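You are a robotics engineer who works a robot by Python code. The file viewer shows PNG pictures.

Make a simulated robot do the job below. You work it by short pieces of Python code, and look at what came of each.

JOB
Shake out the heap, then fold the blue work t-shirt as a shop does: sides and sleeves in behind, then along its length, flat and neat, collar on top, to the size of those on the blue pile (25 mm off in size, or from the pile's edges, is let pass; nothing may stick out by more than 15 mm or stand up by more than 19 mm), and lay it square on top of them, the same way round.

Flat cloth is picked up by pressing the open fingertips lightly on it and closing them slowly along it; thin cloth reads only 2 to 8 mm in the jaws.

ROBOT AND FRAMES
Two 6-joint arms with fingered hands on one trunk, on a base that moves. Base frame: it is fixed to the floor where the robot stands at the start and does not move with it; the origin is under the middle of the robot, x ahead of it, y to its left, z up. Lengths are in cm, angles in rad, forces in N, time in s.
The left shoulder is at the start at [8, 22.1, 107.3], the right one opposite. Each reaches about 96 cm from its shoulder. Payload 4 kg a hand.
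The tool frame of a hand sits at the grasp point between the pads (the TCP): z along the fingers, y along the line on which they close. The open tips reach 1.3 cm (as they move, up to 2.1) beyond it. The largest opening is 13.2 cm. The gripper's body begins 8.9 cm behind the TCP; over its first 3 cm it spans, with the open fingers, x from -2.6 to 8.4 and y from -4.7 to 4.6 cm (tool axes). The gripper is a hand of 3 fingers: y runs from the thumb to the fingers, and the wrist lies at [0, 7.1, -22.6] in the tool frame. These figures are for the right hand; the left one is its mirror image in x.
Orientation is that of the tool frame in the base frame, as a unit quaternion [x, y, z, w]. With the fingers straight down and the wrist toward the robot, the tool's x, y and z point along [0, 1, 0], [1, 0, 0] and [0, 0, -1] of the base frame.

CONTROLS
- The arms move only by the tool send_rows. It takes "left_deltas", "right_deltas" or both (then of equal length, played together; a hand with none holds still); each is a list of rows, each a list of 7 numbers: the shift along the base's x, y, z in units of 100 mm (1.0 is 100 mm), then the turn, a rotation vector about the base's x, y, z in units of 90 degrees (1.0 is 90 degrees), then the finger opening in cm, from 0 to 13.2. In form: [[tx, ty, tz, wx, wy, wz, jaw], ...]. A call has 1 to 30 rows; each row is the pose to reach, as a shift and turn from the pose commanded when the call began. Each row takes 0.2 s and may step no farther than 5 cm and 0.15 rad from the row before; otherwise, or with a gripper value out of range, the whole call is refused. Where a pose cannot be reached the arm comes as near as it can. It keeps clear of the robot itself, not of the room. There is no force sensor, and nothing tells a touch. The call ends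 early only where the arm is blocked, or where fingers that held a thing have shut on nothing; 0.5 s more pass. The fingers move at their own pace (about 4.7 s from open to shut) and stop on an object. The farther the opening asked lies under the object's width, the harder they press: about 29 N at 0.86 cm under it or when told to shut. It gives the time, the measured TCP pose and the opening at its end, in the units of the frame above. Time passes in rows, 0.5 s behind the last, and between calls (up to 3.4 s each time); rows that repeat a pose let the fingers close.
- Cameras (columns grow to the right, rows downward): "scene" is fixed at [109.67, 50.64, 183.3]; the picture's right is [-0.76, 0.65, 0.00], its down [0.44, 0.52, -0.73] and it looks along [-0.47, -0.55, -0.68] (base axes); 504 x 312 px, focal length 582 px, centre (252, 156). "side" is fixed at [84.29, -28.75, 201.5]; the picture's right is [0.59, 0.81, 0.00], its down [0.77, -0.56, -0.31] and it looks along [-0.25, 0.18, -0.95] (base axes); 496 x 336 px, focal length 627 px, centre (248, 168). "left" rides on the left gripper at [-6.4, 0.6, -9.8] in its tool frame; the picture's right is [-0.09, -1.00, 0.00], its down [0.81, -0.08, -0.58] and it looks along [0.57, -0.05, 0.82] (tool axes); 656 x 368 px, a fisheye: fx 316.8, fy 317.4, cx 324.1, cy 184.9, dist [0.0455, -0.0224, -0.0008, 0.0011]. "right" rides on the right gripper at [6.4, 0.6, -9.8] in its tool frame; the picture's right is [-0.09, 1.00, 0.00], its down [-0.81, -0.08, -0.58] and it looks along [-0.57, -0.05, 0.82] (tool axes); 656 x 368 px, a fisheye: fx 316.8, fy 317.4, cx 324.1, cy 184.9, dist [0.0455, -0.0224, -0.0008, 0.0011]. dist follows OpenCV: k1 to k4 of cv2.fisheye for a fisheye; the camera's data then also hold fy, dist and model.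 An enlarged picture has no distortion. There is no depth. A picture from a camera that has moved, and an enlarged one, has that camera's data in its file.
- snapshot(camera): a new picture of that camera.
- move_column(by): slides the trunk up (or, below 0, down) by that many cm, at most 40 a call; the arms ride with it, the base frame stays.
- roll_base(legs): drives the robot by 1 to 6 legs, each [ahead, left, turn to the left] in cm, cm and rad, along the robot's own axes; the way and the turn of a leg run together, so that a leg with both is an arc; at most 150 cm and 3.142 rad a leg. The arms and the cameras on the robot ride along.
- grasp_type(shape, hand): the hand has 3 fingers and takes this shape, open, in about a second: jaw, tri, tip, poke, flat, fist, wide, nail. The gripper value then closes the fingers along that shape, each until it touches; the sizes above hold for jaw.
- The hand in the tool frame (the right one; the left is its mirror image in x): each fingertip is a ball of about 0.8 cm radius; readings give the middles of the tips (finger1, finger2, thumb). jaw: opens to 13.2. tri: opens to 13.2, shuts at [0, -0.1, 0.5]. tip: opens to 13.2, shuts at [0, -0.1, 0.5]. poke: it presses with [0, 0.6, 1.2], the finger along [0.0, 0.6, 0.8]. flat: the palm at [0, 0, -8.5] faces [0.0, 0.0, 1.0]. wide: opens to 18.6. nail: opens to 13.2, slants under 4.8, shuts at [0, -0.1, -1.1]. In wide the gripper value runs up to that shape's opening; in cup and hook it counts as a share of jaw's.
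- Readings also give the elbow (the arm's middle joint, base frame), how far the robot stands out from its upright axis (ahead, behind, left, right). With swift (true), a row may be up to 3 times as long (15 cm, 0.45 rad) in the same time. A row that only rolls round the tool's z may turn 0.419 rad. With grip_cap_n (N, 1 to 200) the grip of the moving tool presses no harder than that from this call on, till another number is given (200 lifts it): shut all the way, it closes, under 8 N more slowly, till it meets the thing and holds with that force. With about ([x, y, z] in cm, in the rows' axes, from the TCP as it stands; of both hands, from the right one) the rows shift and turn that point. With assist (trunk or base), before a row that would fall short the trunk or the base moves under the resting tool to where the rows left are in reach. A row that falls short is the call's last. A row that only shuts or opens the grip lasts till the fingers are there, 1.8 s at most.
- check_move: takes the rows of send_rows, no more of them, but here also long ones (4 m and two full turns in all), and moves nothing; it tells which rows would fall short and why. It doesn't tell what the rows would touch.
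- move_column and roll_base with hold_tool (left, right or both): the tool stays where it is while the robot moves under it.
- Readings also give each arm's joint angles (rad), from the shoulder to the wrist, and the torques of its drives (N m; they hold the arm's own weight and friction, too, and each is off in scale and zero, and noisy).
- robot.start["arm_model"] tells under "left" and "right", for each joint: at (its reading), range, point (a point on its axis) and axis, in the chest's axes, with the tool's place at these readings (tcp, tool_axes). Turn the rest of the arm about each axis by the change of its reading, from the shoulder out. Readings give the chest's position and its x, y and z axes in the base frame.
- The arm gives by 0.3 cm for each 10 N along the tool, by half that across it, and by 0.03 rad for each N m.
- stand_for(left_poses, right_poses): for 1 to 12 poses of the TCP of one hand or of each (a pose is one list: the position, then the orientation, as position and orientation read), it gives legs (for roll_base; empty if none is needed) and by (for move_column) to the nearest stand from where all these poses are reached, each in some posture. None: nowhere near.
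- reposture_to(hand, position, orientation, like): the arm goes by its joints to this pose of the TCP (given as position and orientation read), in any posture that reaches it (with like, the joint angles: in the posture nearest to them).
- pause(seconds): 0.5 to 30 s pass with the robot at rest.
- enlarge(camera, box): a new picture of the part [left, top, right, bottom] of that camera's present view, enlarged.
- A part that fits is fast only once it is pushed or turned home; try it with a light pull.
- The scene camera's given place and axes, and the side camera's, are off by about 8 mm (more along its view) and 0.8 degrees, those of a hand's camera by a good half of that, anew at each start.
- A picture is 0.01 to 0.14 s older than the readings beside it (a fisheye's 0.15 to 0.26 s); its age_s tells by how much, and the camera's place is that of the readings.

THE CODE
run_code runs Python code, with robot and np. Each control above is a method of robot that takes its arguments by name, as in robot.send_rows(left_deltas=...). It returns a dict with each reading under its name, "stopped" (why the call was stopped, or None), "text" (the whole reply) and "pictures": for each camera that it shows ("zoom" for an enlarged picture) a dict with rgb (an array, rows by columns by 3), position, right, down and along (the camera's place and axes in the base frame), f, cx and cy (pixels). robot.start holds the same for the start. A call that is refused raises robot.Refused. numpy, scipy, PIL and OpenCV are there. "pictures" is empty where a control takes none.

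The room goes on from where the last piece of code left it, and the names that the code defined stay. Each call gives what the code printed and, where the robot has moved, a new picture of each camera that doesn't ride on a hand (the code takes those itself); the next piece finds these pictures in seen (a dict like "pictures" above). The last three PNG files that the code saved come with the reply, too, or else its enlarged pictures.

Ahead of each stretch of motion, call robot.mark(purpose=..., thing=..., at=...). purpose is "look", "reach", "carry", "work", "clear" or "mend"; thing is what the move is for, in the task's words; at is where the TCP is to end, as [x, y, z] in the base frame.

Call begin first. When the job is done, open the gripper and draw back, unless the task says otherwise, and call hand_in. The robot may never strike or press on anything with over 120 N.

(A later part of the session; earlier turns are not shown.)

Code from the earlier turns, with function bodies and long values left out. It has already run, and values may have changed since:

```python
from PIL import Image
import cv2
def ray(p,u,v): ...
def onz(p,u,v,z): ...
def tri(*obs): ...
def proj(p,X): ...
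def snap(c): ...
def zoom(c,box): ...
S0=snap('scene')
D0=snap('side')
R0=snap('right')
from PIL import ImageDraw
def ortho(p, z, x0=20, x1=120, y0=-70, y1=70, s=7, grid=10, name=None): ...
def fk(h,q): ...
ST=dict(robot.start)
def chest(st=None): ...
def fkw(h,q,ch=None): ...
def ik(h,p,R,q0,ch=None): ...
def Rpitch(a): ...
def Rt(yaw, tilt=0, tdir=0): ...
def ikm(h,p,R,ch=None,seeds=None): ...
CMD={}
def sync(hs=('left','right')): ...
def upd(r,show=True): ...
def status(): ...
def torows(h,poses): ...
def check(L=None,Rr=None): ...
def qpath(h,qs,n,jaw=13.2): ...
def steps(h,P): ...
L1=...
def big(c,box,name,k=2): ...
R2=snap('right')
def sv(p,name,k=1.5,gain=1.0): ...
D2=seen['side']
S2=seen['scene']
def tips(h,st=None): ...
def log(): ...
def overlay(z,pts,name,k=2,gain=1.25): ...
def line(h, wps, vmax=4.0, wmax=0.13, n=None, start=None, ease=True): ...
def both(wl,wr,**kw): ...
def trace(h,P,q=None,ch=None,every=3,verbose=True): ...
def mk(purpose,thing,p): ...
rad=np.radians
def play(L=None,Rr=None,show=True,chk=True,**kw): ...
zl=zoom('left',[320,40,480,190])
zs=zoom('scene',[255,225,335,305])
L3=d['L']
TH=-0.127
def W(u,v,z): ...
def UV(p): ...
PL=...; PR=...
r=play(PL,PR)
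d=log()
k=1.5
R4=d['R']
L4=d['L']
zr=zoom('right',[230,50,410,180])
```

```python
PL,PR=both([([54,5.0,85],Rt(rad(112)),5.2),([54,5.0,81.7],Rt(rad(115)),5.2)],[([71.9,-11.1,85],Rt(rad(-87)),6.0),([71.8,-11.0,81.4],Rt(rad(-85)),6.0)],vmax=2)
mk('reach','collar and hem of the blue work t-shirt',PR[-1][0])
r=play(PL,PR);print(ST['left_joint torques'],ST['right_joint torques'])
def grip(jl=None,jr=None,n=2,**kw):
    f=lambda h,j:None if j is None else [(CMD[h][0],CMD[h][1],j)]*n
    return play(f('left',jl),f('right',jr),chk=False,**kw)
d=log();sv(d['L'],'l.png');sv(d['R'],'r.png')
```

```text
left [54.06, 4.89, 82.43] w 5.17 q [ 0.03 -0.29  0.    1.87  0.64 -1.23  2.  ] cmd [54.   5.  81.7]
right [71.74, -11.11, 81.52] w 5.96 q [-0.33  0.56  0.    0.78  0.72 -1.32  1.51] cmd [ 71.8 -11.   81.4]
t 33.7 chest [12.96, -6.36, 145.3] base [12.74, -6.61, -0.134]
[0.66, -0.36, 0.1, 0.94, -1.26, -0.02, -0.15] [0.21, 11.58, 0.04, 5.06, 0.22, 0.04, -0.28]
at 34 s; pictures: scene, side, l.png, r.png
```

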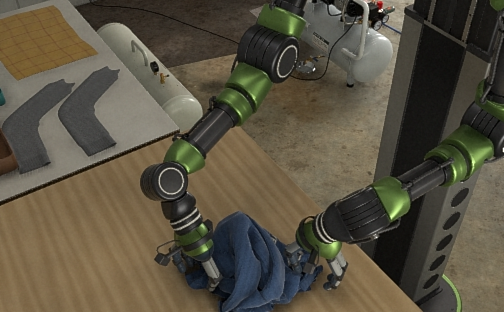

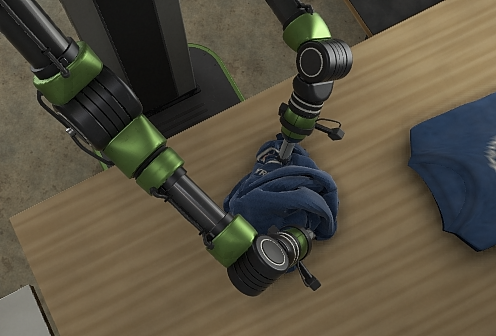

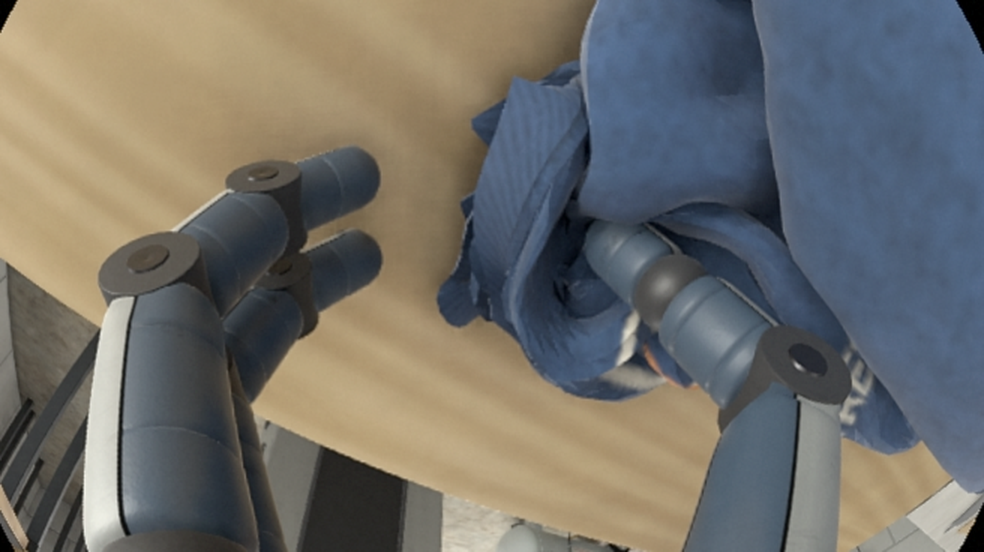

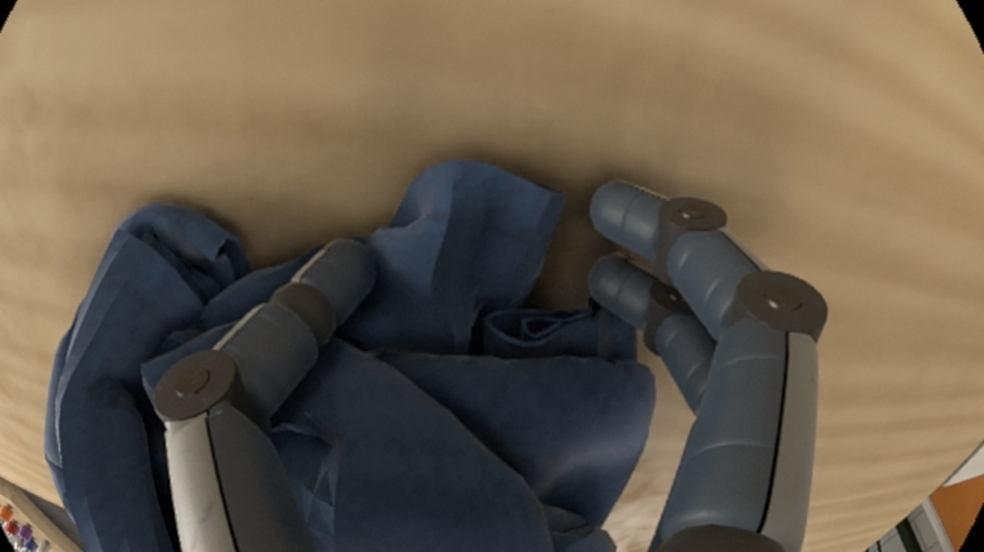

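```python
mk('work','pinch collar and hem of the blue work t-shirt',CMD['right'][0])
def closing(h,n=10,dz=0,shift=(0,0,0),j1=0):
    p,R,j=CMD[h];return [(p+np.array([0,0,dz])*min(1,(i+1)/3)+np.array(shift)*(i+1)/n,R,max(j1,j+(j1-j)*(i+1)/n)) for i in range(n)]+[(p+np.array([0,0,dz])+np.array(shift),R,j1)]*2
r=play(closing('left',11,.35),closing('right',11,0),chk=False)
d=log();sv(d['L'],'l.png');sv(d['R'],'r.png')
```

```text
left [54.04, 4.99, 82.21] w 1.44 q [ 0.02 -0.29  0.    1.87  0.62 -1.24  2.01] cmd [54.    5.   82.05]
right [71.77, -11.08, 81.4] w 1.34 q [-0.33  0.55  0.    0.79  0.72 -1.33  1.51] cmd [ 71.8 -11.   81.4]
t 38.1 chest [13.18, -6.32, 145.29] base [12.75, -6.6, -0.134]
at 38 s; pictures: scene, side, l.png, r.png
```

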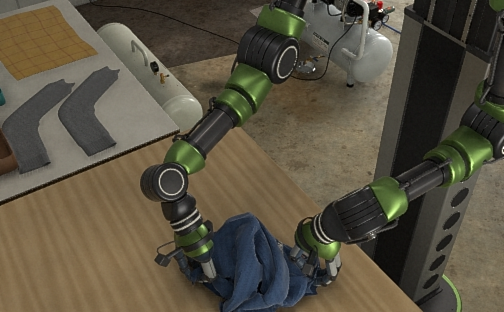

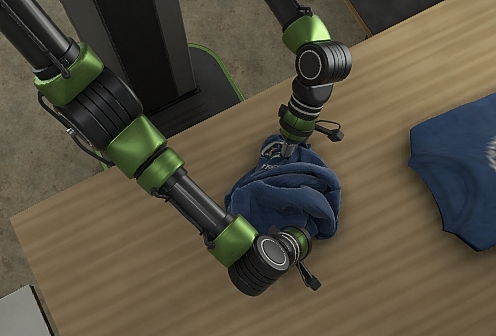

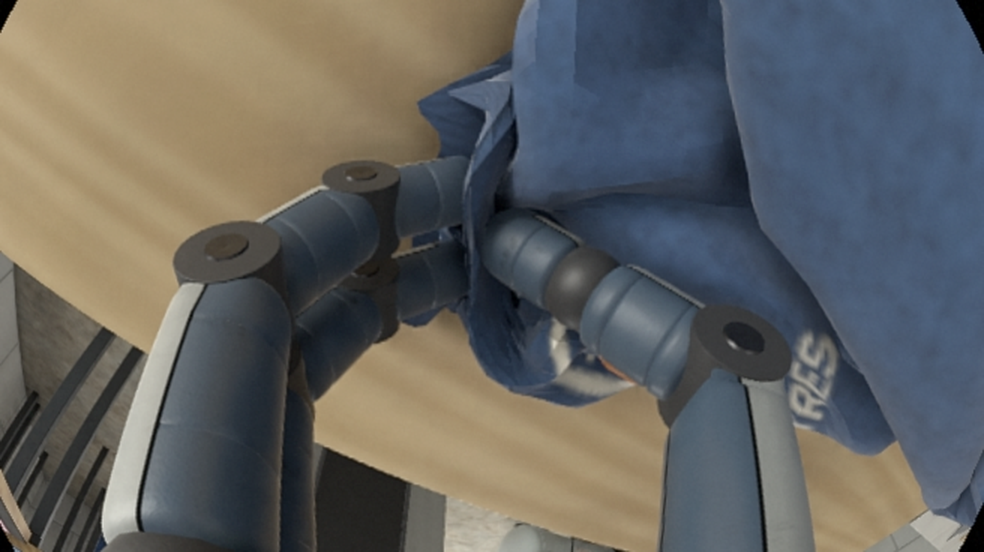

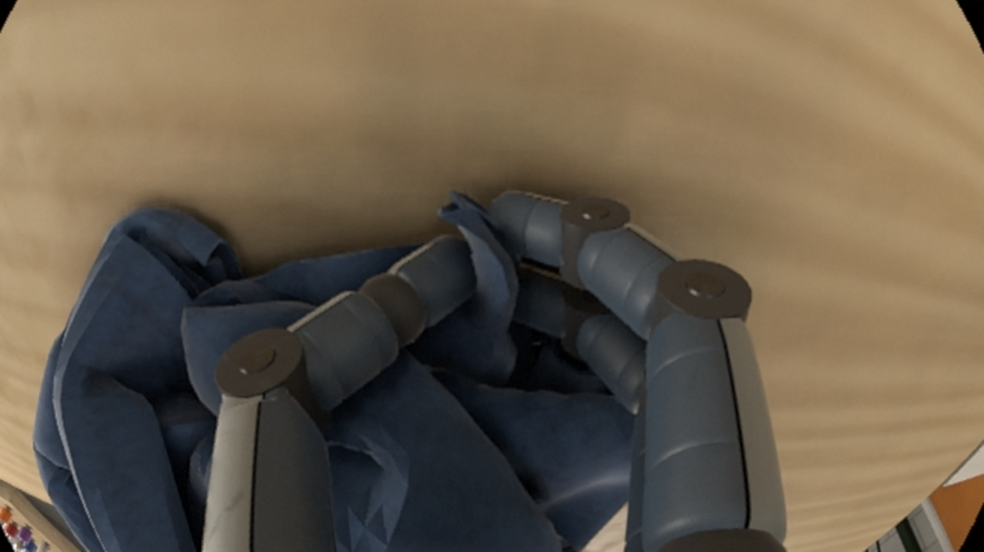

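```python
PL,PR=both([([56,6,96],Rt(rad(105),.15,TH),0),(W(66,14,120),Rt(rad(90)+TH,.75,TH),0)],[([71,-15,96],Rt(rad(-90),.15,TH),0),(W(66,-24,120),Rt(rad(-90)+TH,.75,TH),0)],vmax=3)
trace('left',PL);trace('right',PR)
mk('work','shake out the heap',PR[-1][0])
r=play(PL,PR);d=log();sv(d['L'],'l.png');sv(d['R'],'r.png')
```

```text
left worst 0.0 qend [ 0.13  0.14  0.    2.48  0.82 -1.84  1.72] []
right worst 0.0 qend [ 0.14  0.14  0.    2.48  0.84 -1.85  1.71] []
left [67.28, 5.53, 119.98] w 1.25 q [ 0.13  0.13  0.    2.5   0.82 -1.84  1.72] cmd [ 67.24   5.53 120.  ]
right [62.41, -32.26, 119.96] w 1.33 q [ 0.15  0.14  0.    2.49  0.84 -1.86  1.71] cmd [ 62.43 -32.17 120.  ]
t 42.5 chest [13.22, -6.4, 145.27] base [12.74, -6.6, -0.134]
at 43 s; pictures: scene, side, l.png, r.png
```

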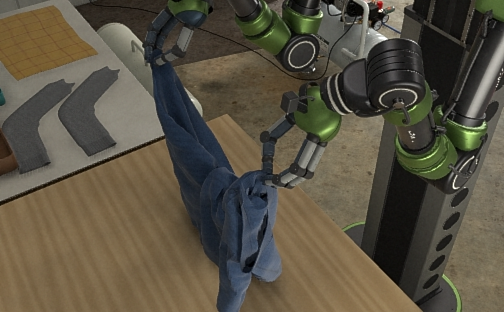

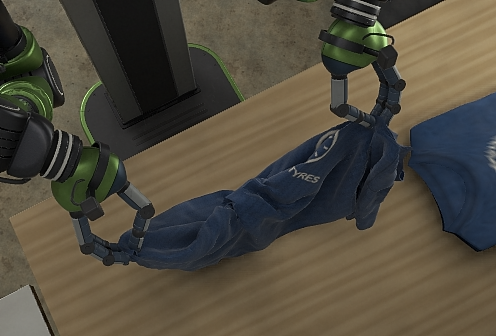

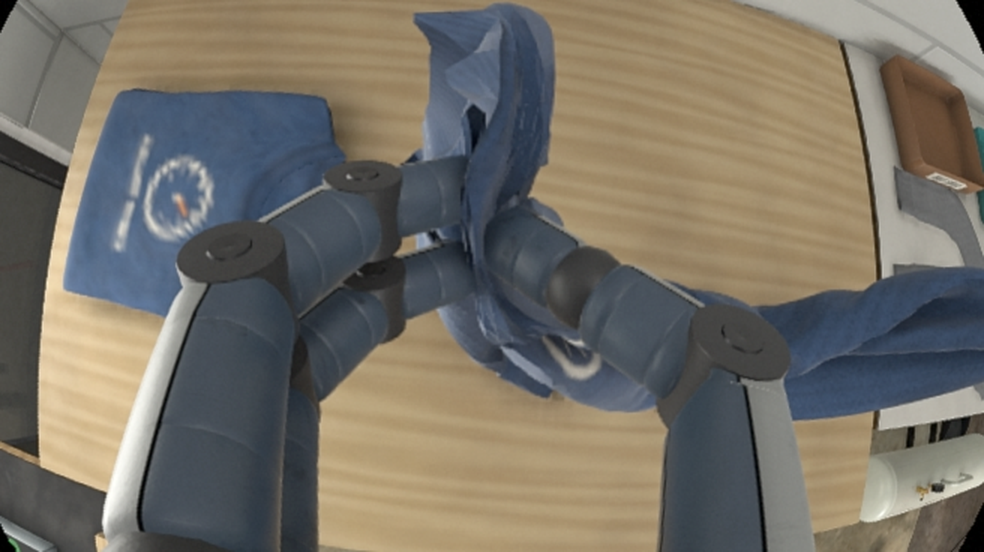

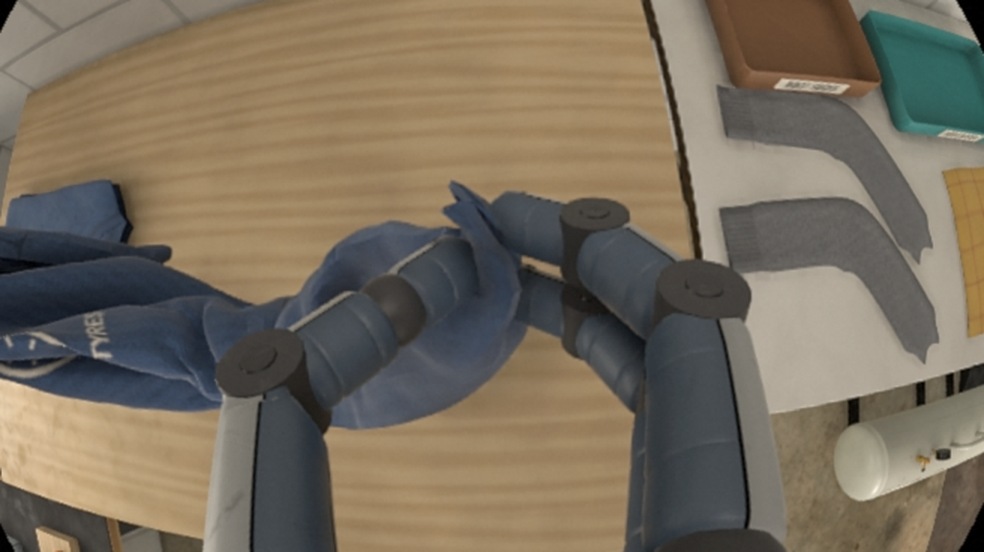

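```python
z=zoom('side',[110,100,420,300]);overlay(z,[],'a.png',2.2);z=zoom('scene',[100,50,340,312]);overlay(z,[],'b.png',2.2)
z=zoom('right',[0,130,240,300]);overlay(z,[],'c.png',1.5)
```

```text
at 44 s; pictures: a.png, b.png, c.png
```

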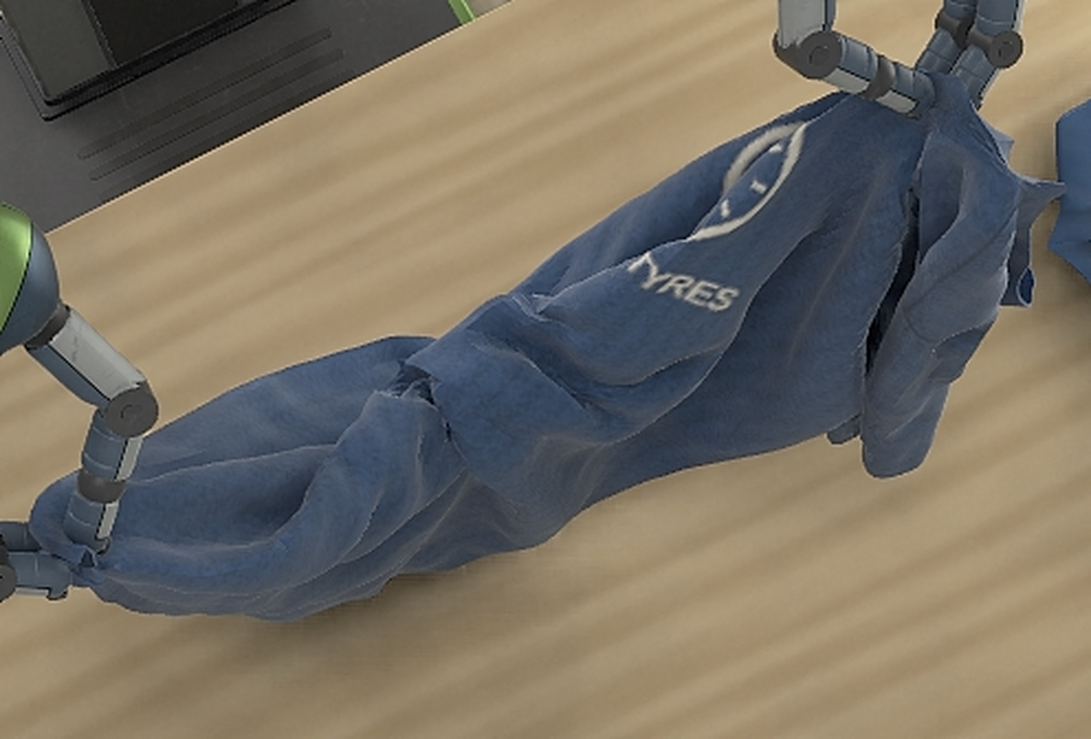

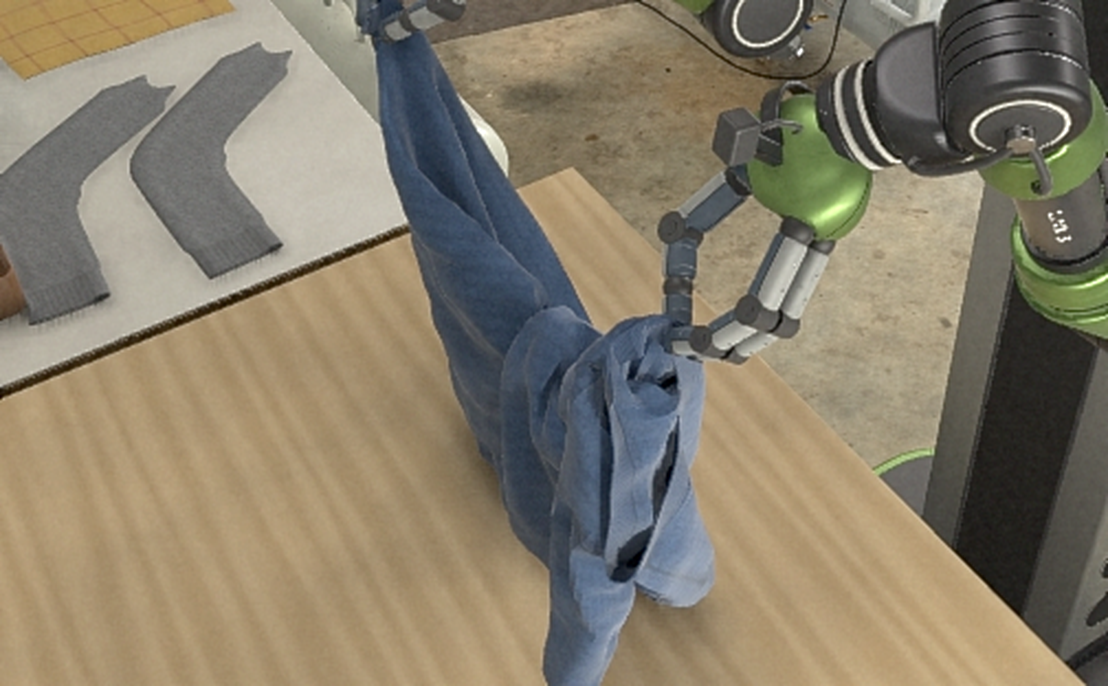

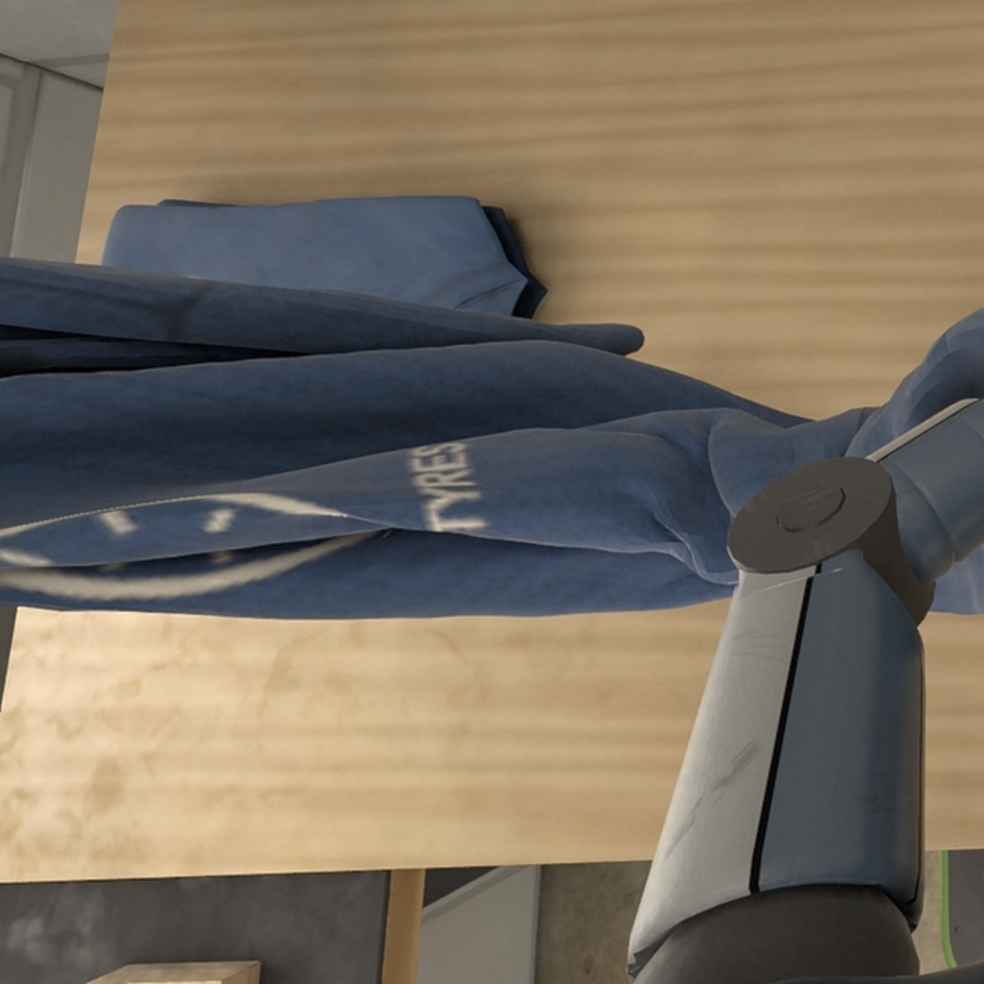

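```python
RL=Rt(rad(90)+TH,1.0,TH);RR=Rt(rad(-90)+TH,1.0,TH)
PL,PR=both([(W(74,21,134),RL,0)],[(W(74,-39,134),RR,0)],vmax=3)
trace('left',PL);trace('right',PR)
mk('work','shake out the heap',PR[-1][0])
r=play(PL,PR)
sh=[(0,5),(0,-5),(0,6),(0,-5),(0,5),(0,0),(0,0),(0,0),(0,0)]
PL=[(W(74+a,21,134+b),RL,0) for a,b in sh];PR=[(W(74+a,-39,134+b),RR,0) for a,b in sh]
r=play(PL,PR,swift=True);d=log();sv(d['L'],'l.png');sv(d['R'],'r.png')
```

```text
left worst 0.0 qend [ 0.31  0.51  0.    2.34  1.   -1.85  1.7 ] []
right worst 0.0 qend [ 0.52  0.56  0.    2.22  1.17 -1.88  1.6 ] []
left [76.1, 11.38, 134.01] w 1.25 q [ 0.32  0.51  0.    2.35  1.01 -1.86  1.7 ] cmd [ 76.06  11.46 134.  ]
right [68.54, -48.19, 133.95] w 1.32 q [ 0.52  0.56  0.    2.23  1.18 -1.88  1.6 ] cmd [ 68.46 -48.06 134.  ]
t 47.1 chest [13.33, -6.45, 145.27] base [12.74, -6.6, -0.134]
left [76.05, 11.41, 134.05] w 1.25 q [ 0.32  0.51  0.    2.35  1.01 -1.86  1.7 ] cmd [ 76.06  11.46 134.  ]
right [68.49, -48.14, 133.95] w 1.32 q [ 0.52  0.56  0.    2.24  1.18 -1.88  1.6 ] cmd [ 68.46 -48.06 134.  ]
t 50.5 chest [13.33, -6.44, 145.27] base [12.75, -6.6, -0.134]
at 51 s; pictures: scene, side, l.png, r.png
```

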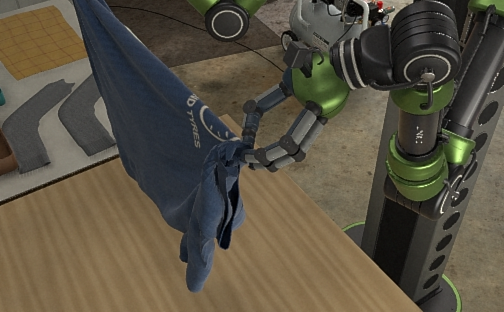

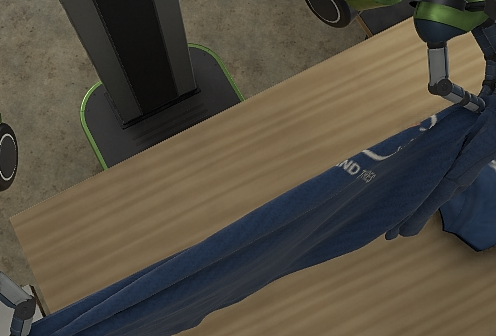

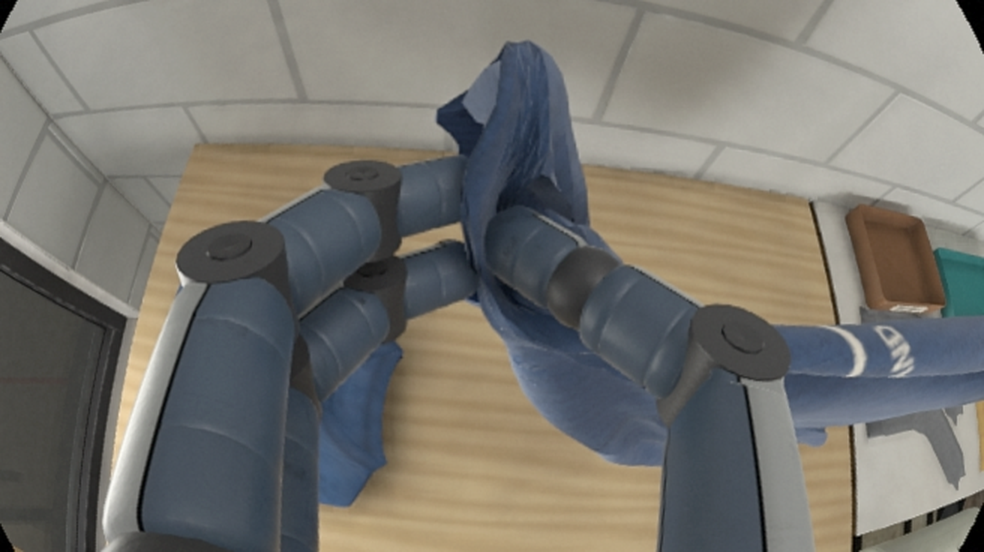

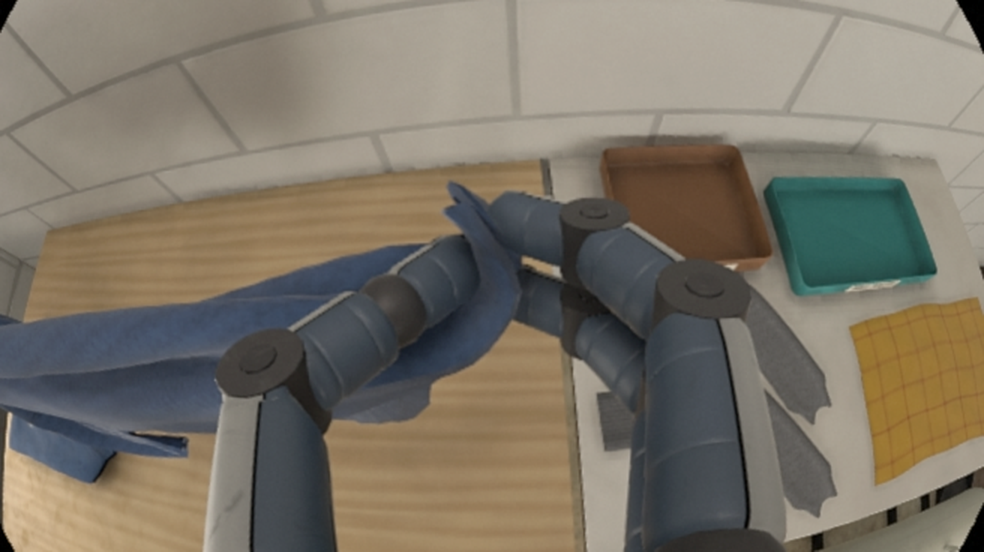

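```python
status()
z=zoom('scene',[60,0,290,312]);overlay(z,[],'a.png',2.4)
z=zoom('side',[0,90,496,336]);overlay(z,[],'b.png',2.2)
z=zoom('right',[0,140,330,330]);overlay(z,[],'c.png',1.5)
```

```text
left [76.05, 11.41, 134.05] w 1.25 q [ 0.32  0.51  0.    2.35  1.01 -1.86  1.7 ] cmd [ 76.06  11.46 134.  ]
right [68.49, -48.14, 133.95] w 1.32 q [ 0.52  0.56  0.    2.24  1.18 -1.88  1.6 ] cmd [ 68.46 -48.06 134.  ]
t 50.5 chest [13.33, -6.44, 145.27] base [12.75, -6.6, -0.134]
at 51 s; pictures: a.png, b.png, c.png
```

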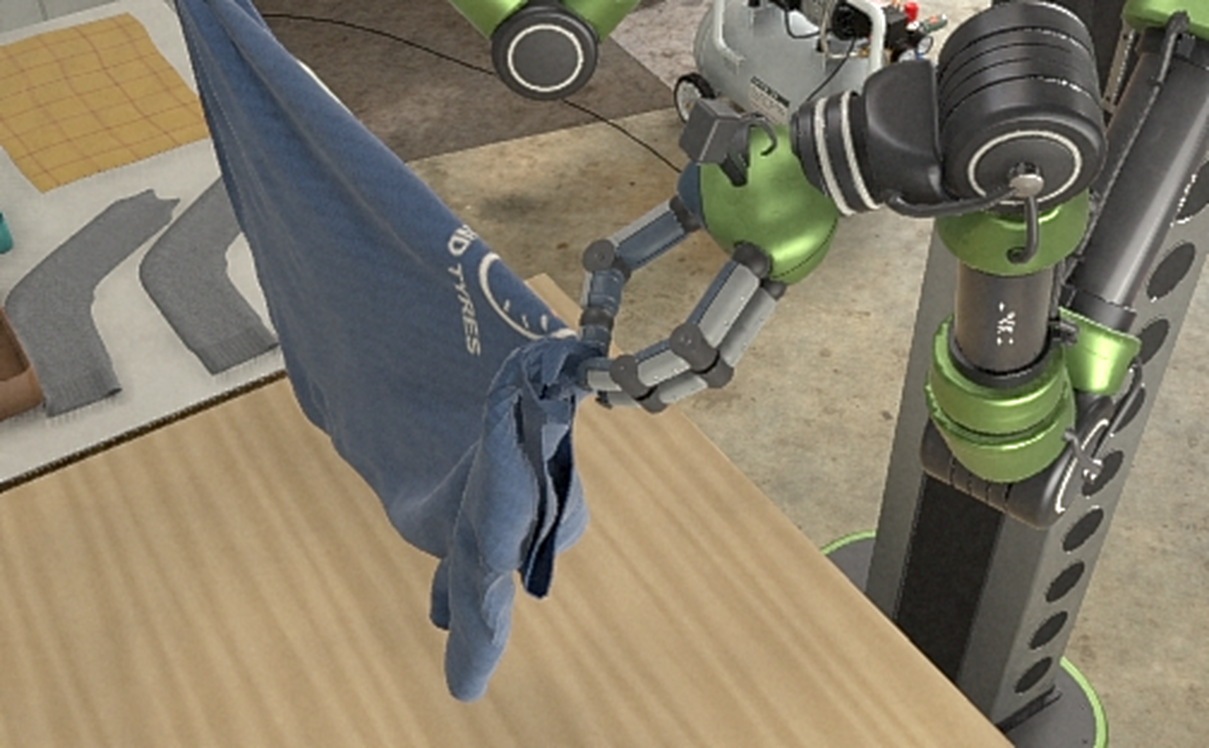

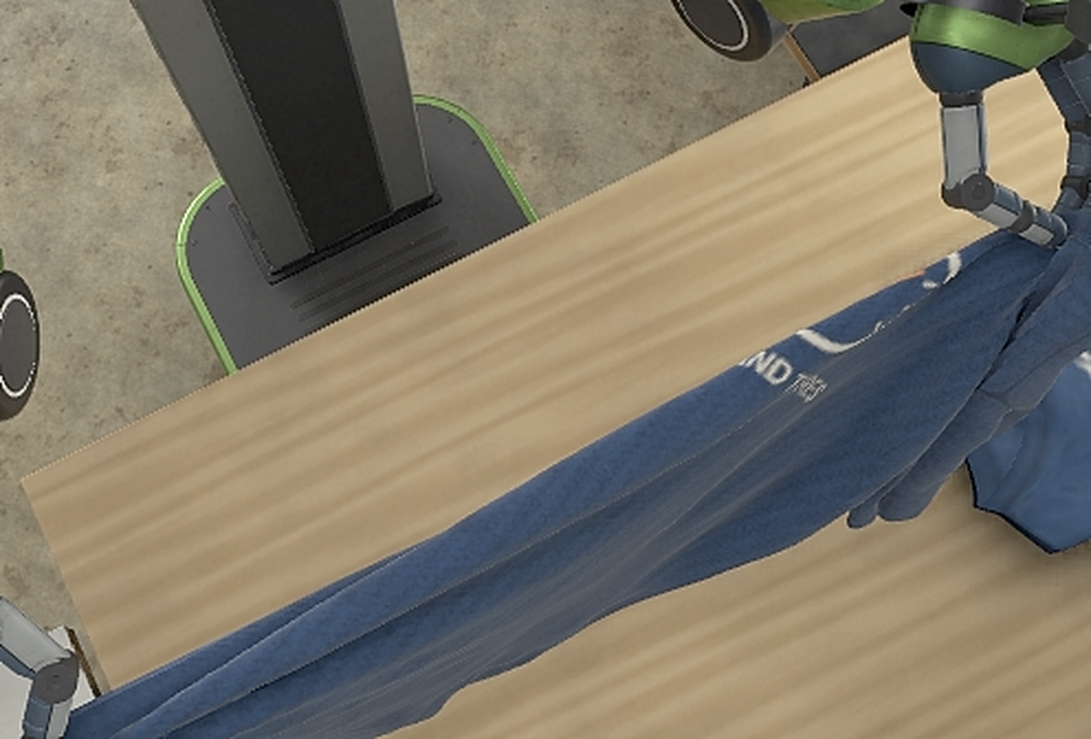

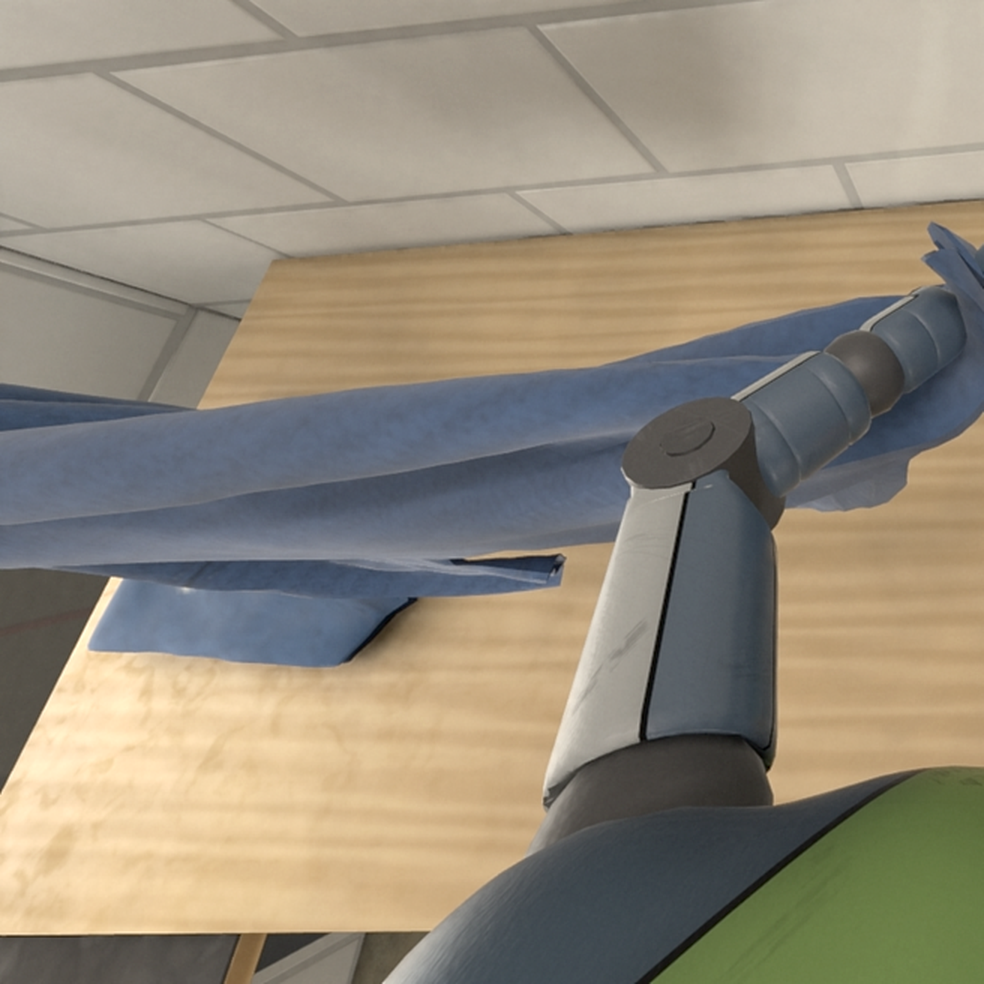

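```python
def onu(p,px,py,u):
    o,dd=ray(p,px,py);o2=UV(o);d2=UV(dd);t=(u-o2[0])/d2[0];return o2+t*d2
S5=snap('scene');R5=snap('right');L5=snap('left');D5=snap('side')
for nm,px,py in[('edge',75,0),('edge',100,100),('corner',121,165),('c2',136,185),('armpit',180,230),('sleeve',195,292),('sleeve2',182,261),('collar',226,250)]:
    print(nm,onu(S5,px,py,75))
print([UV(tri((S5,121,165),(R5,a/1.5,b/1.5))[0]) for a,b in[(428,385),(410,422)]],tri((S5,121,165),(R5,428/1.5,385/1.5))[1])
print(UV(tri((S5,195,292),(D5,408,236))[0]),UV(tri((S5,182,261),(D5,389,239))[0]))
```

```text
edge [ 75.   -38.94 129.24]
edge [ 75.   -37.16 106.46]
corner [ 75.   -31.84  91.31]
c2 [ 75.   -23.7   91.82]
armpit [75.   -2.28 98.16]
sleeve [75.    1.31 82.17]
sleeve2 [75.   -3.36 87.32]
collar [ 75.    15.08 110.84]
[array([ 76.9 , -29.5 ,  94.07]), array([ 74.99, -28.23,  94.48])] [1.1990684265798344, 1.1990684265798421]
[ 81.14  14.4  103.34] [ 80.66  10.36 106.85]
at 51 s; pictures: none, as the robot has not moved
```

```python
def RLt(t,yaw=90): return Rt(rad(yaw)+TH,t,TH)
def RRt(t,yaw=-90): return Rt(rad(yaw)+TH,t,TH)
wl=[(W(88,17,124),RLt(.95),0),(W(82,17,113),RLt(.8),0),(W(66,17,97),RLt(.5),0),(W(52,17,85),RLt(.2),0)]
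wr=[(W(85,-42,122),RRt(.95),0),(W(76,-42,111),RRt(.8),0),(W(59,-42,95),RRt(.5),0),(W(44,-42,83.5),RRt(.2),0)]
PL,PR=both(wl,wr,vmax=3)
trace('left',PL);trace('right',PR);print(len(PL),max(np.linalg.norm(a[0]-b[0]) for a,b in zip(PL,PR)))
mk('work','spread the blue work t-shirt on the table',PR[-1][0])
r=play(PL,PR);d=log()
ortho(d['D'],80.5,x0=25,x1=110,y0=-60,y1=45,s=9,name='a.png')
```

```text
left worst 0.0 qend [ 0.26 -0.31  0.    1.95  0.72 -1.64  1.3 ] []
right worst 0.24 qend [ 0.89 -0.26  0.    1.87  0.61 -2.01  0.76] [(30, np.float64(0.2)), (31, np.float64(0.2))]
32 59.93556947650696
left [53.72, 10.24, 85.06] w 1.25 q [ 0.26 -0.31  0.    1.96  0.72 -1.64  1.3 ] cmd [53.73 10.28 85.  ]
right [38.38, -47.24, 83.34] w 1.32 q [ 0.89 -0.26  0.    1.87  0.61 -2.01  0.76] cmd [ 38.33 -47.23  83.5 ]
t 59.4 chest [13.06, -6.4, 145.27] base [12.75, -6.6, -0.134]
at 60 s; pictures: scene, side, a.png
```

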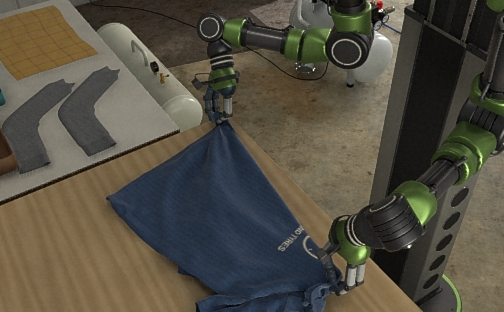

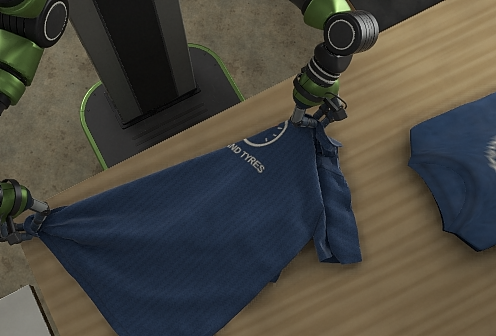

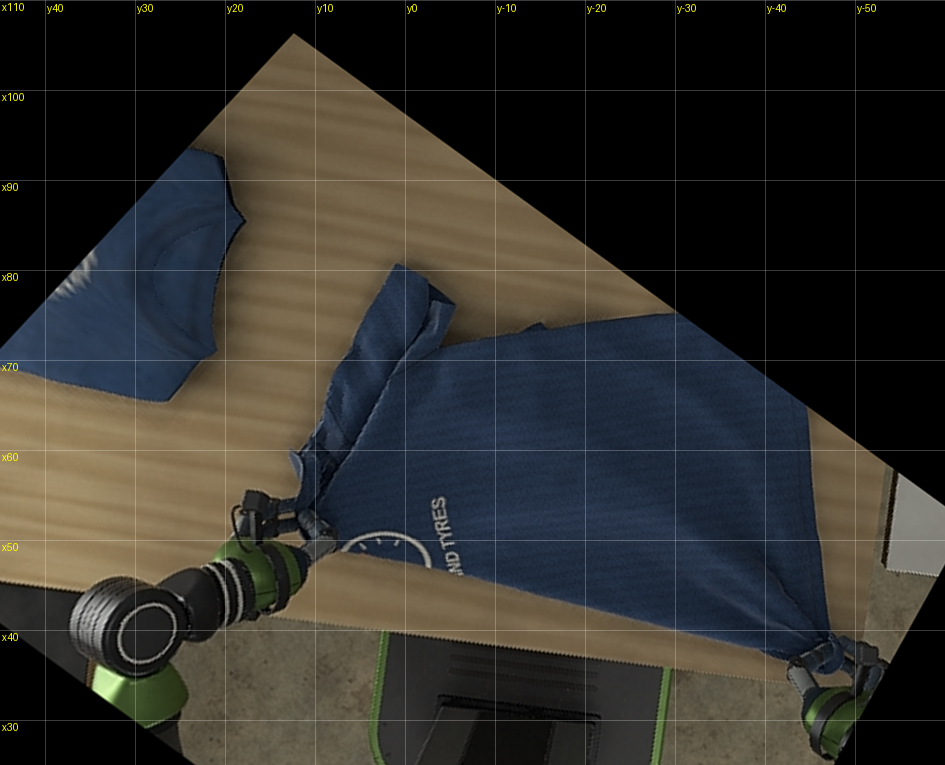

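```python
mk('clear','blue work t-shirt',CMD['right'][0])
PL=line('left',[(W(52,17.5,83.5),RLt(.2),2.5),(W(52,18,83.5),None,5)],n=8,ease=False)
PR=line('right',[(W(45,-41.5,82.5),RRt(.22),2.5),(W(45,-41.5,82.5),None,5)],n=8,ease=False)
r=play(PL,PR,show=False)
mk('reach','far shoulder and hem corner of the blue work t-shirt',W(82,-33,100))
PL,PR=both([(W(54,19,92),RLt(.3),5),(W(66,19,104),RLt(.5),7)],[(W(50,-41,91),RRt(.35),5),(W(80,-34,102),RRt(.5),7)],vmax=3.5)
trace('left',PL);trace('right',PR)
r=play(PL,PR);d=log();sv(d['L'],'l.png');sv(d['R'],'r.png')
```

```text
left worst 0.0 qend [ 0.26  0.01  0.    2.15  0.82 -1.79  1.48] []
right worst 0.25 qend [ 0.29  0.37  0.    1.61  0.81 -1.68  1.32] [(3, np.float64(0.3))]
Traceback (most recent call last):
  File "code32", line 9, in <module>
    r=play(PL,PR);d=log();sv(d['L'],'l.png');sv(d['R'],'r.png')
  File "code19", line 10, in play
    if 'fall short' in r['text']: raise RuntimeError('CHECK n=%d: '%n+r['text'][:700])
                                  ^^^^^^^^^^^^^^^^^^^^^^^^^^^^^^^^^^^^^^^^^^^^^^^^^^^^
RuntimeError: CHECK n=15: right hand would fall short: row 3 (row 3: joint 5 at its end (1 is at the shoulder); short by 1.2 cm and 0.017 rad; another posture of the arm reaches the last pose; with assist the robot looks for a place from which the rows are in reach)
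left fingertips at the last pose, as now bent (base frame): [[69.6, 13.5, 104.1], [67.5, 13.8, 103.0], [67.6, 7.0, 103.7]]
right fingertips at the last pose, as now bent (base frame): [[75.9, -47.4, 102.1], [73.9, -47.1, 100.9], [75.7, -40.6, 101.6]]
at 62 s; pictures: scene, side
```

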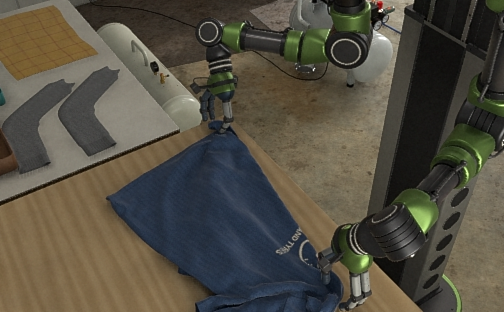

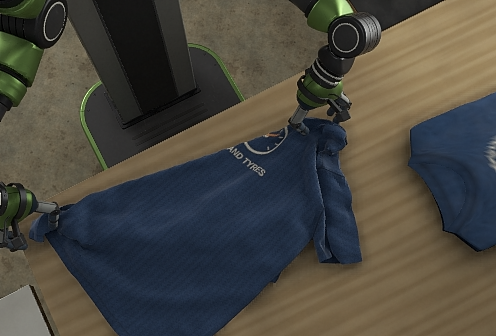

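```python
PL,PR=both([(W(54,19,92),RLt(.3),5),(W(66,19,104),RLt(.5),7)],[(W(50,-40,89),RRt(.5,-82),5),(W(80,-34,102),RRt(.5),7)],vmax=3.5)
trace('left',PL);trace('right',PR,every=1)
r=play(PL,PR);d=log();sv(d['L'],'l.png');sv(d['R'],'r.png')
```

```text
left worst 0.0 qend [ 0.26  0.01  0.    2.15  0.82 -1.79  1.48] []
right worst 0.0 qend [ 0.29  0.37  0.    1.61  0.81 -1.68  1.32] []
left [67.88, 10.41, 104.05] w 6.92 q [ 0.26  0.    0.    2.17  0.82 -1.79  1.48] cmd [ 67.87  10.49 104.  ]
right [74.99, -43.91, 101.97] w 6.9 q [ 0.29  0.36  0.    1.63  0.81 -1.69  1.32] cmd [ 75.05 -43.86 102.  ]
t 65.5 chest [13.24, -6.43, 145.27] base [12.74, -6.6, -0.134]
at 66 s; pictures: scene, side, l.png, r.png
```

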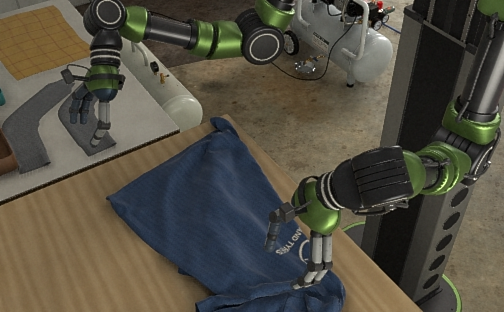

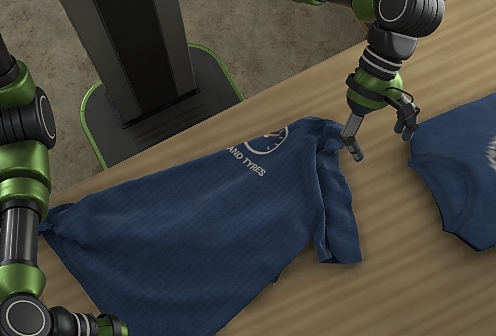

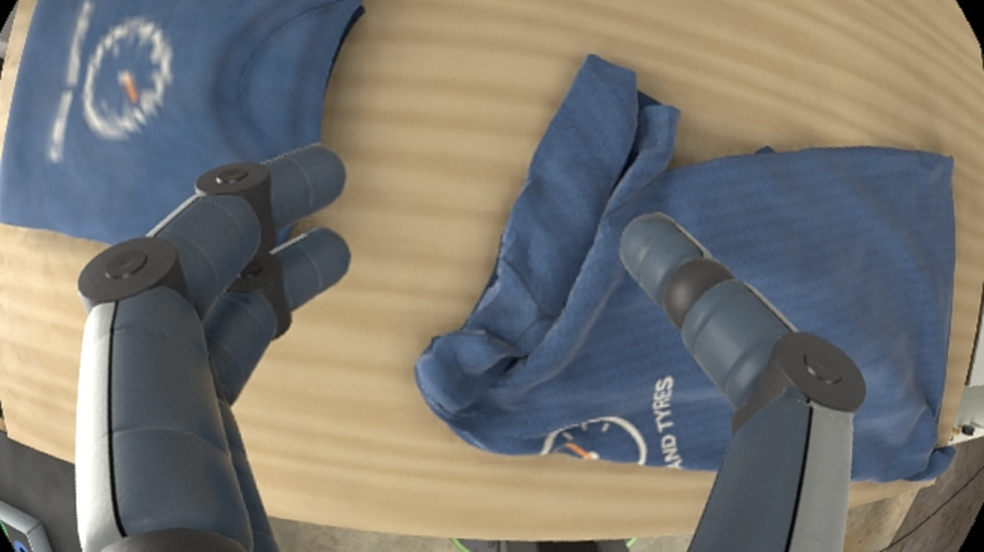

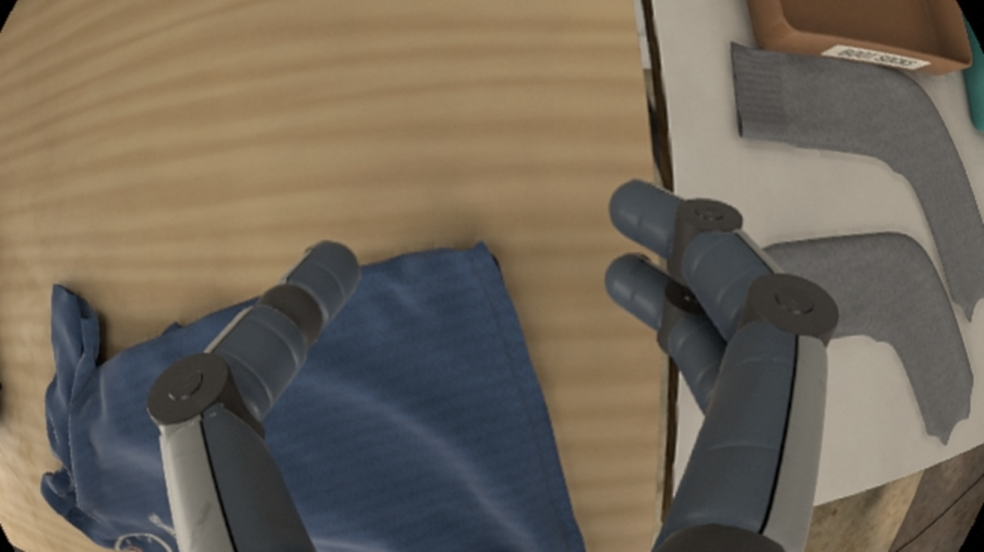

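```python
def proj_ok(p,X):
    uv=proj(p,X);H,Wd=p['rgb'].shape[:2]
    return uv,(uv[...,0]>=0)&(uv[...,0]<=Wd-1)&(uv[...,1]>=0)&(uv[...,1]<=H-1)&(((X-p['position'])@p['along'])>0)
CORR={}
def fixp(p,cam): 
    return CORR[cam](p) if cam in CORR else p
def top(cam,z,u0,u1,v0,v1,s=12,name='a.png',grid=5,tiles=(2,2),pts=(),lines=(),gain=1.3,pics=None):
    H=int((u1-u0)*s);Wd=int((v1-v0)*s);vv,uu=np.mgrid[0:H,0:Wd]
    U=u1-(vv+.5)/s;V=v1-(uu+.5)/s
    X=np.stack([U*np.cos(TH)-V*np.sin(TH),U*np.sin(TH)+V*np.cos(TH),np.full(U.shape,float(z))],-1)
    if pics is None:
        p=snap(cam);pics=[p];uv,ok=proj_ok(p,X)
        if tiles and ok.any():
            a=uv[ok].min(0);b=uv[ok].max(0)
            xs=np.linspace(a[0],b[0],tiles[0]+1);ys=np.linspace(a[1],b[1],tiles[1]+1);h0,w0=p['rgb'].shape[:2]
            for i in range(tiles[0]):
                for j in range(tiles[1]):
                    box=[int(max(0,xs[i]-6)),int(max(0,ys[j]-6)),int(min(w0,xs[i+1]+6)),int(min(h0,ys[j+1]+6))]
                    try: pics.append(zoom(cam,box))
                    except robot.Refused as e: print(e)
    out=np.zeros((H,Wd,3),np.uint8)
    for p in pics:
        p=fixp(p,cam);uv,ok=proj_ok(p,X);uv=uv.astype(np.float32)
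        im=cv2.remap(np.ascontiguousarray(p['rgb']),uv[...,0],uv[...,1],cv2.INTER_LINEAR);out[ok]=im[ok]
    g=(np.clip(out/255.*gain,0,1)**.85*255).astype(np.uint8)
    I=Image.fromarray(g);dr=ImageDraw.Draw(I,'RGBA');px=lambda u,v:((v1-v)*s,(u1-u)*s)
    if grid:
        for x in np.arange(np.ceil(u0/grid)*grid,u1+.1,grid):
            dr.line([px(x,v1),px(x,v0)],fill=(255,255,255,45));dr.text((2,(u1-x)*s+1),'u%d'%x,fill=(255,255,0,255))
        for y in np.arange(np.ceil(v0/grid)*grid,v1+.1,grid):
            dr.line([px(u0,y),px(u1,y)],fill=(255,255,255,45));dr.text(((v1-y)*s+2,2),'v%d'%y,fill=(255,255,0,255))
    for q in pts:
        a,b=px(q[0],q[1]);dr.ellipse([a-3,b-3,a+3,b+3],outline=(255,0,0,255))
    for l in lines: dr.line([px(*q[:2]) for q in l],fill=(255,60,60,200))
    if name:I.save(name)
    return pics
_=top('left',81.5,48,84,-4,26,s=28,name='a.png')
_=top('side',81,38,90,-45,30,s=14,name='b.png',tiles=(3,2))
_=top('right',80.5,65,90,-46,-16,s=28,name='c.png')
```

```text
at 66 s; pictures: a.png, b.png, c.png
```

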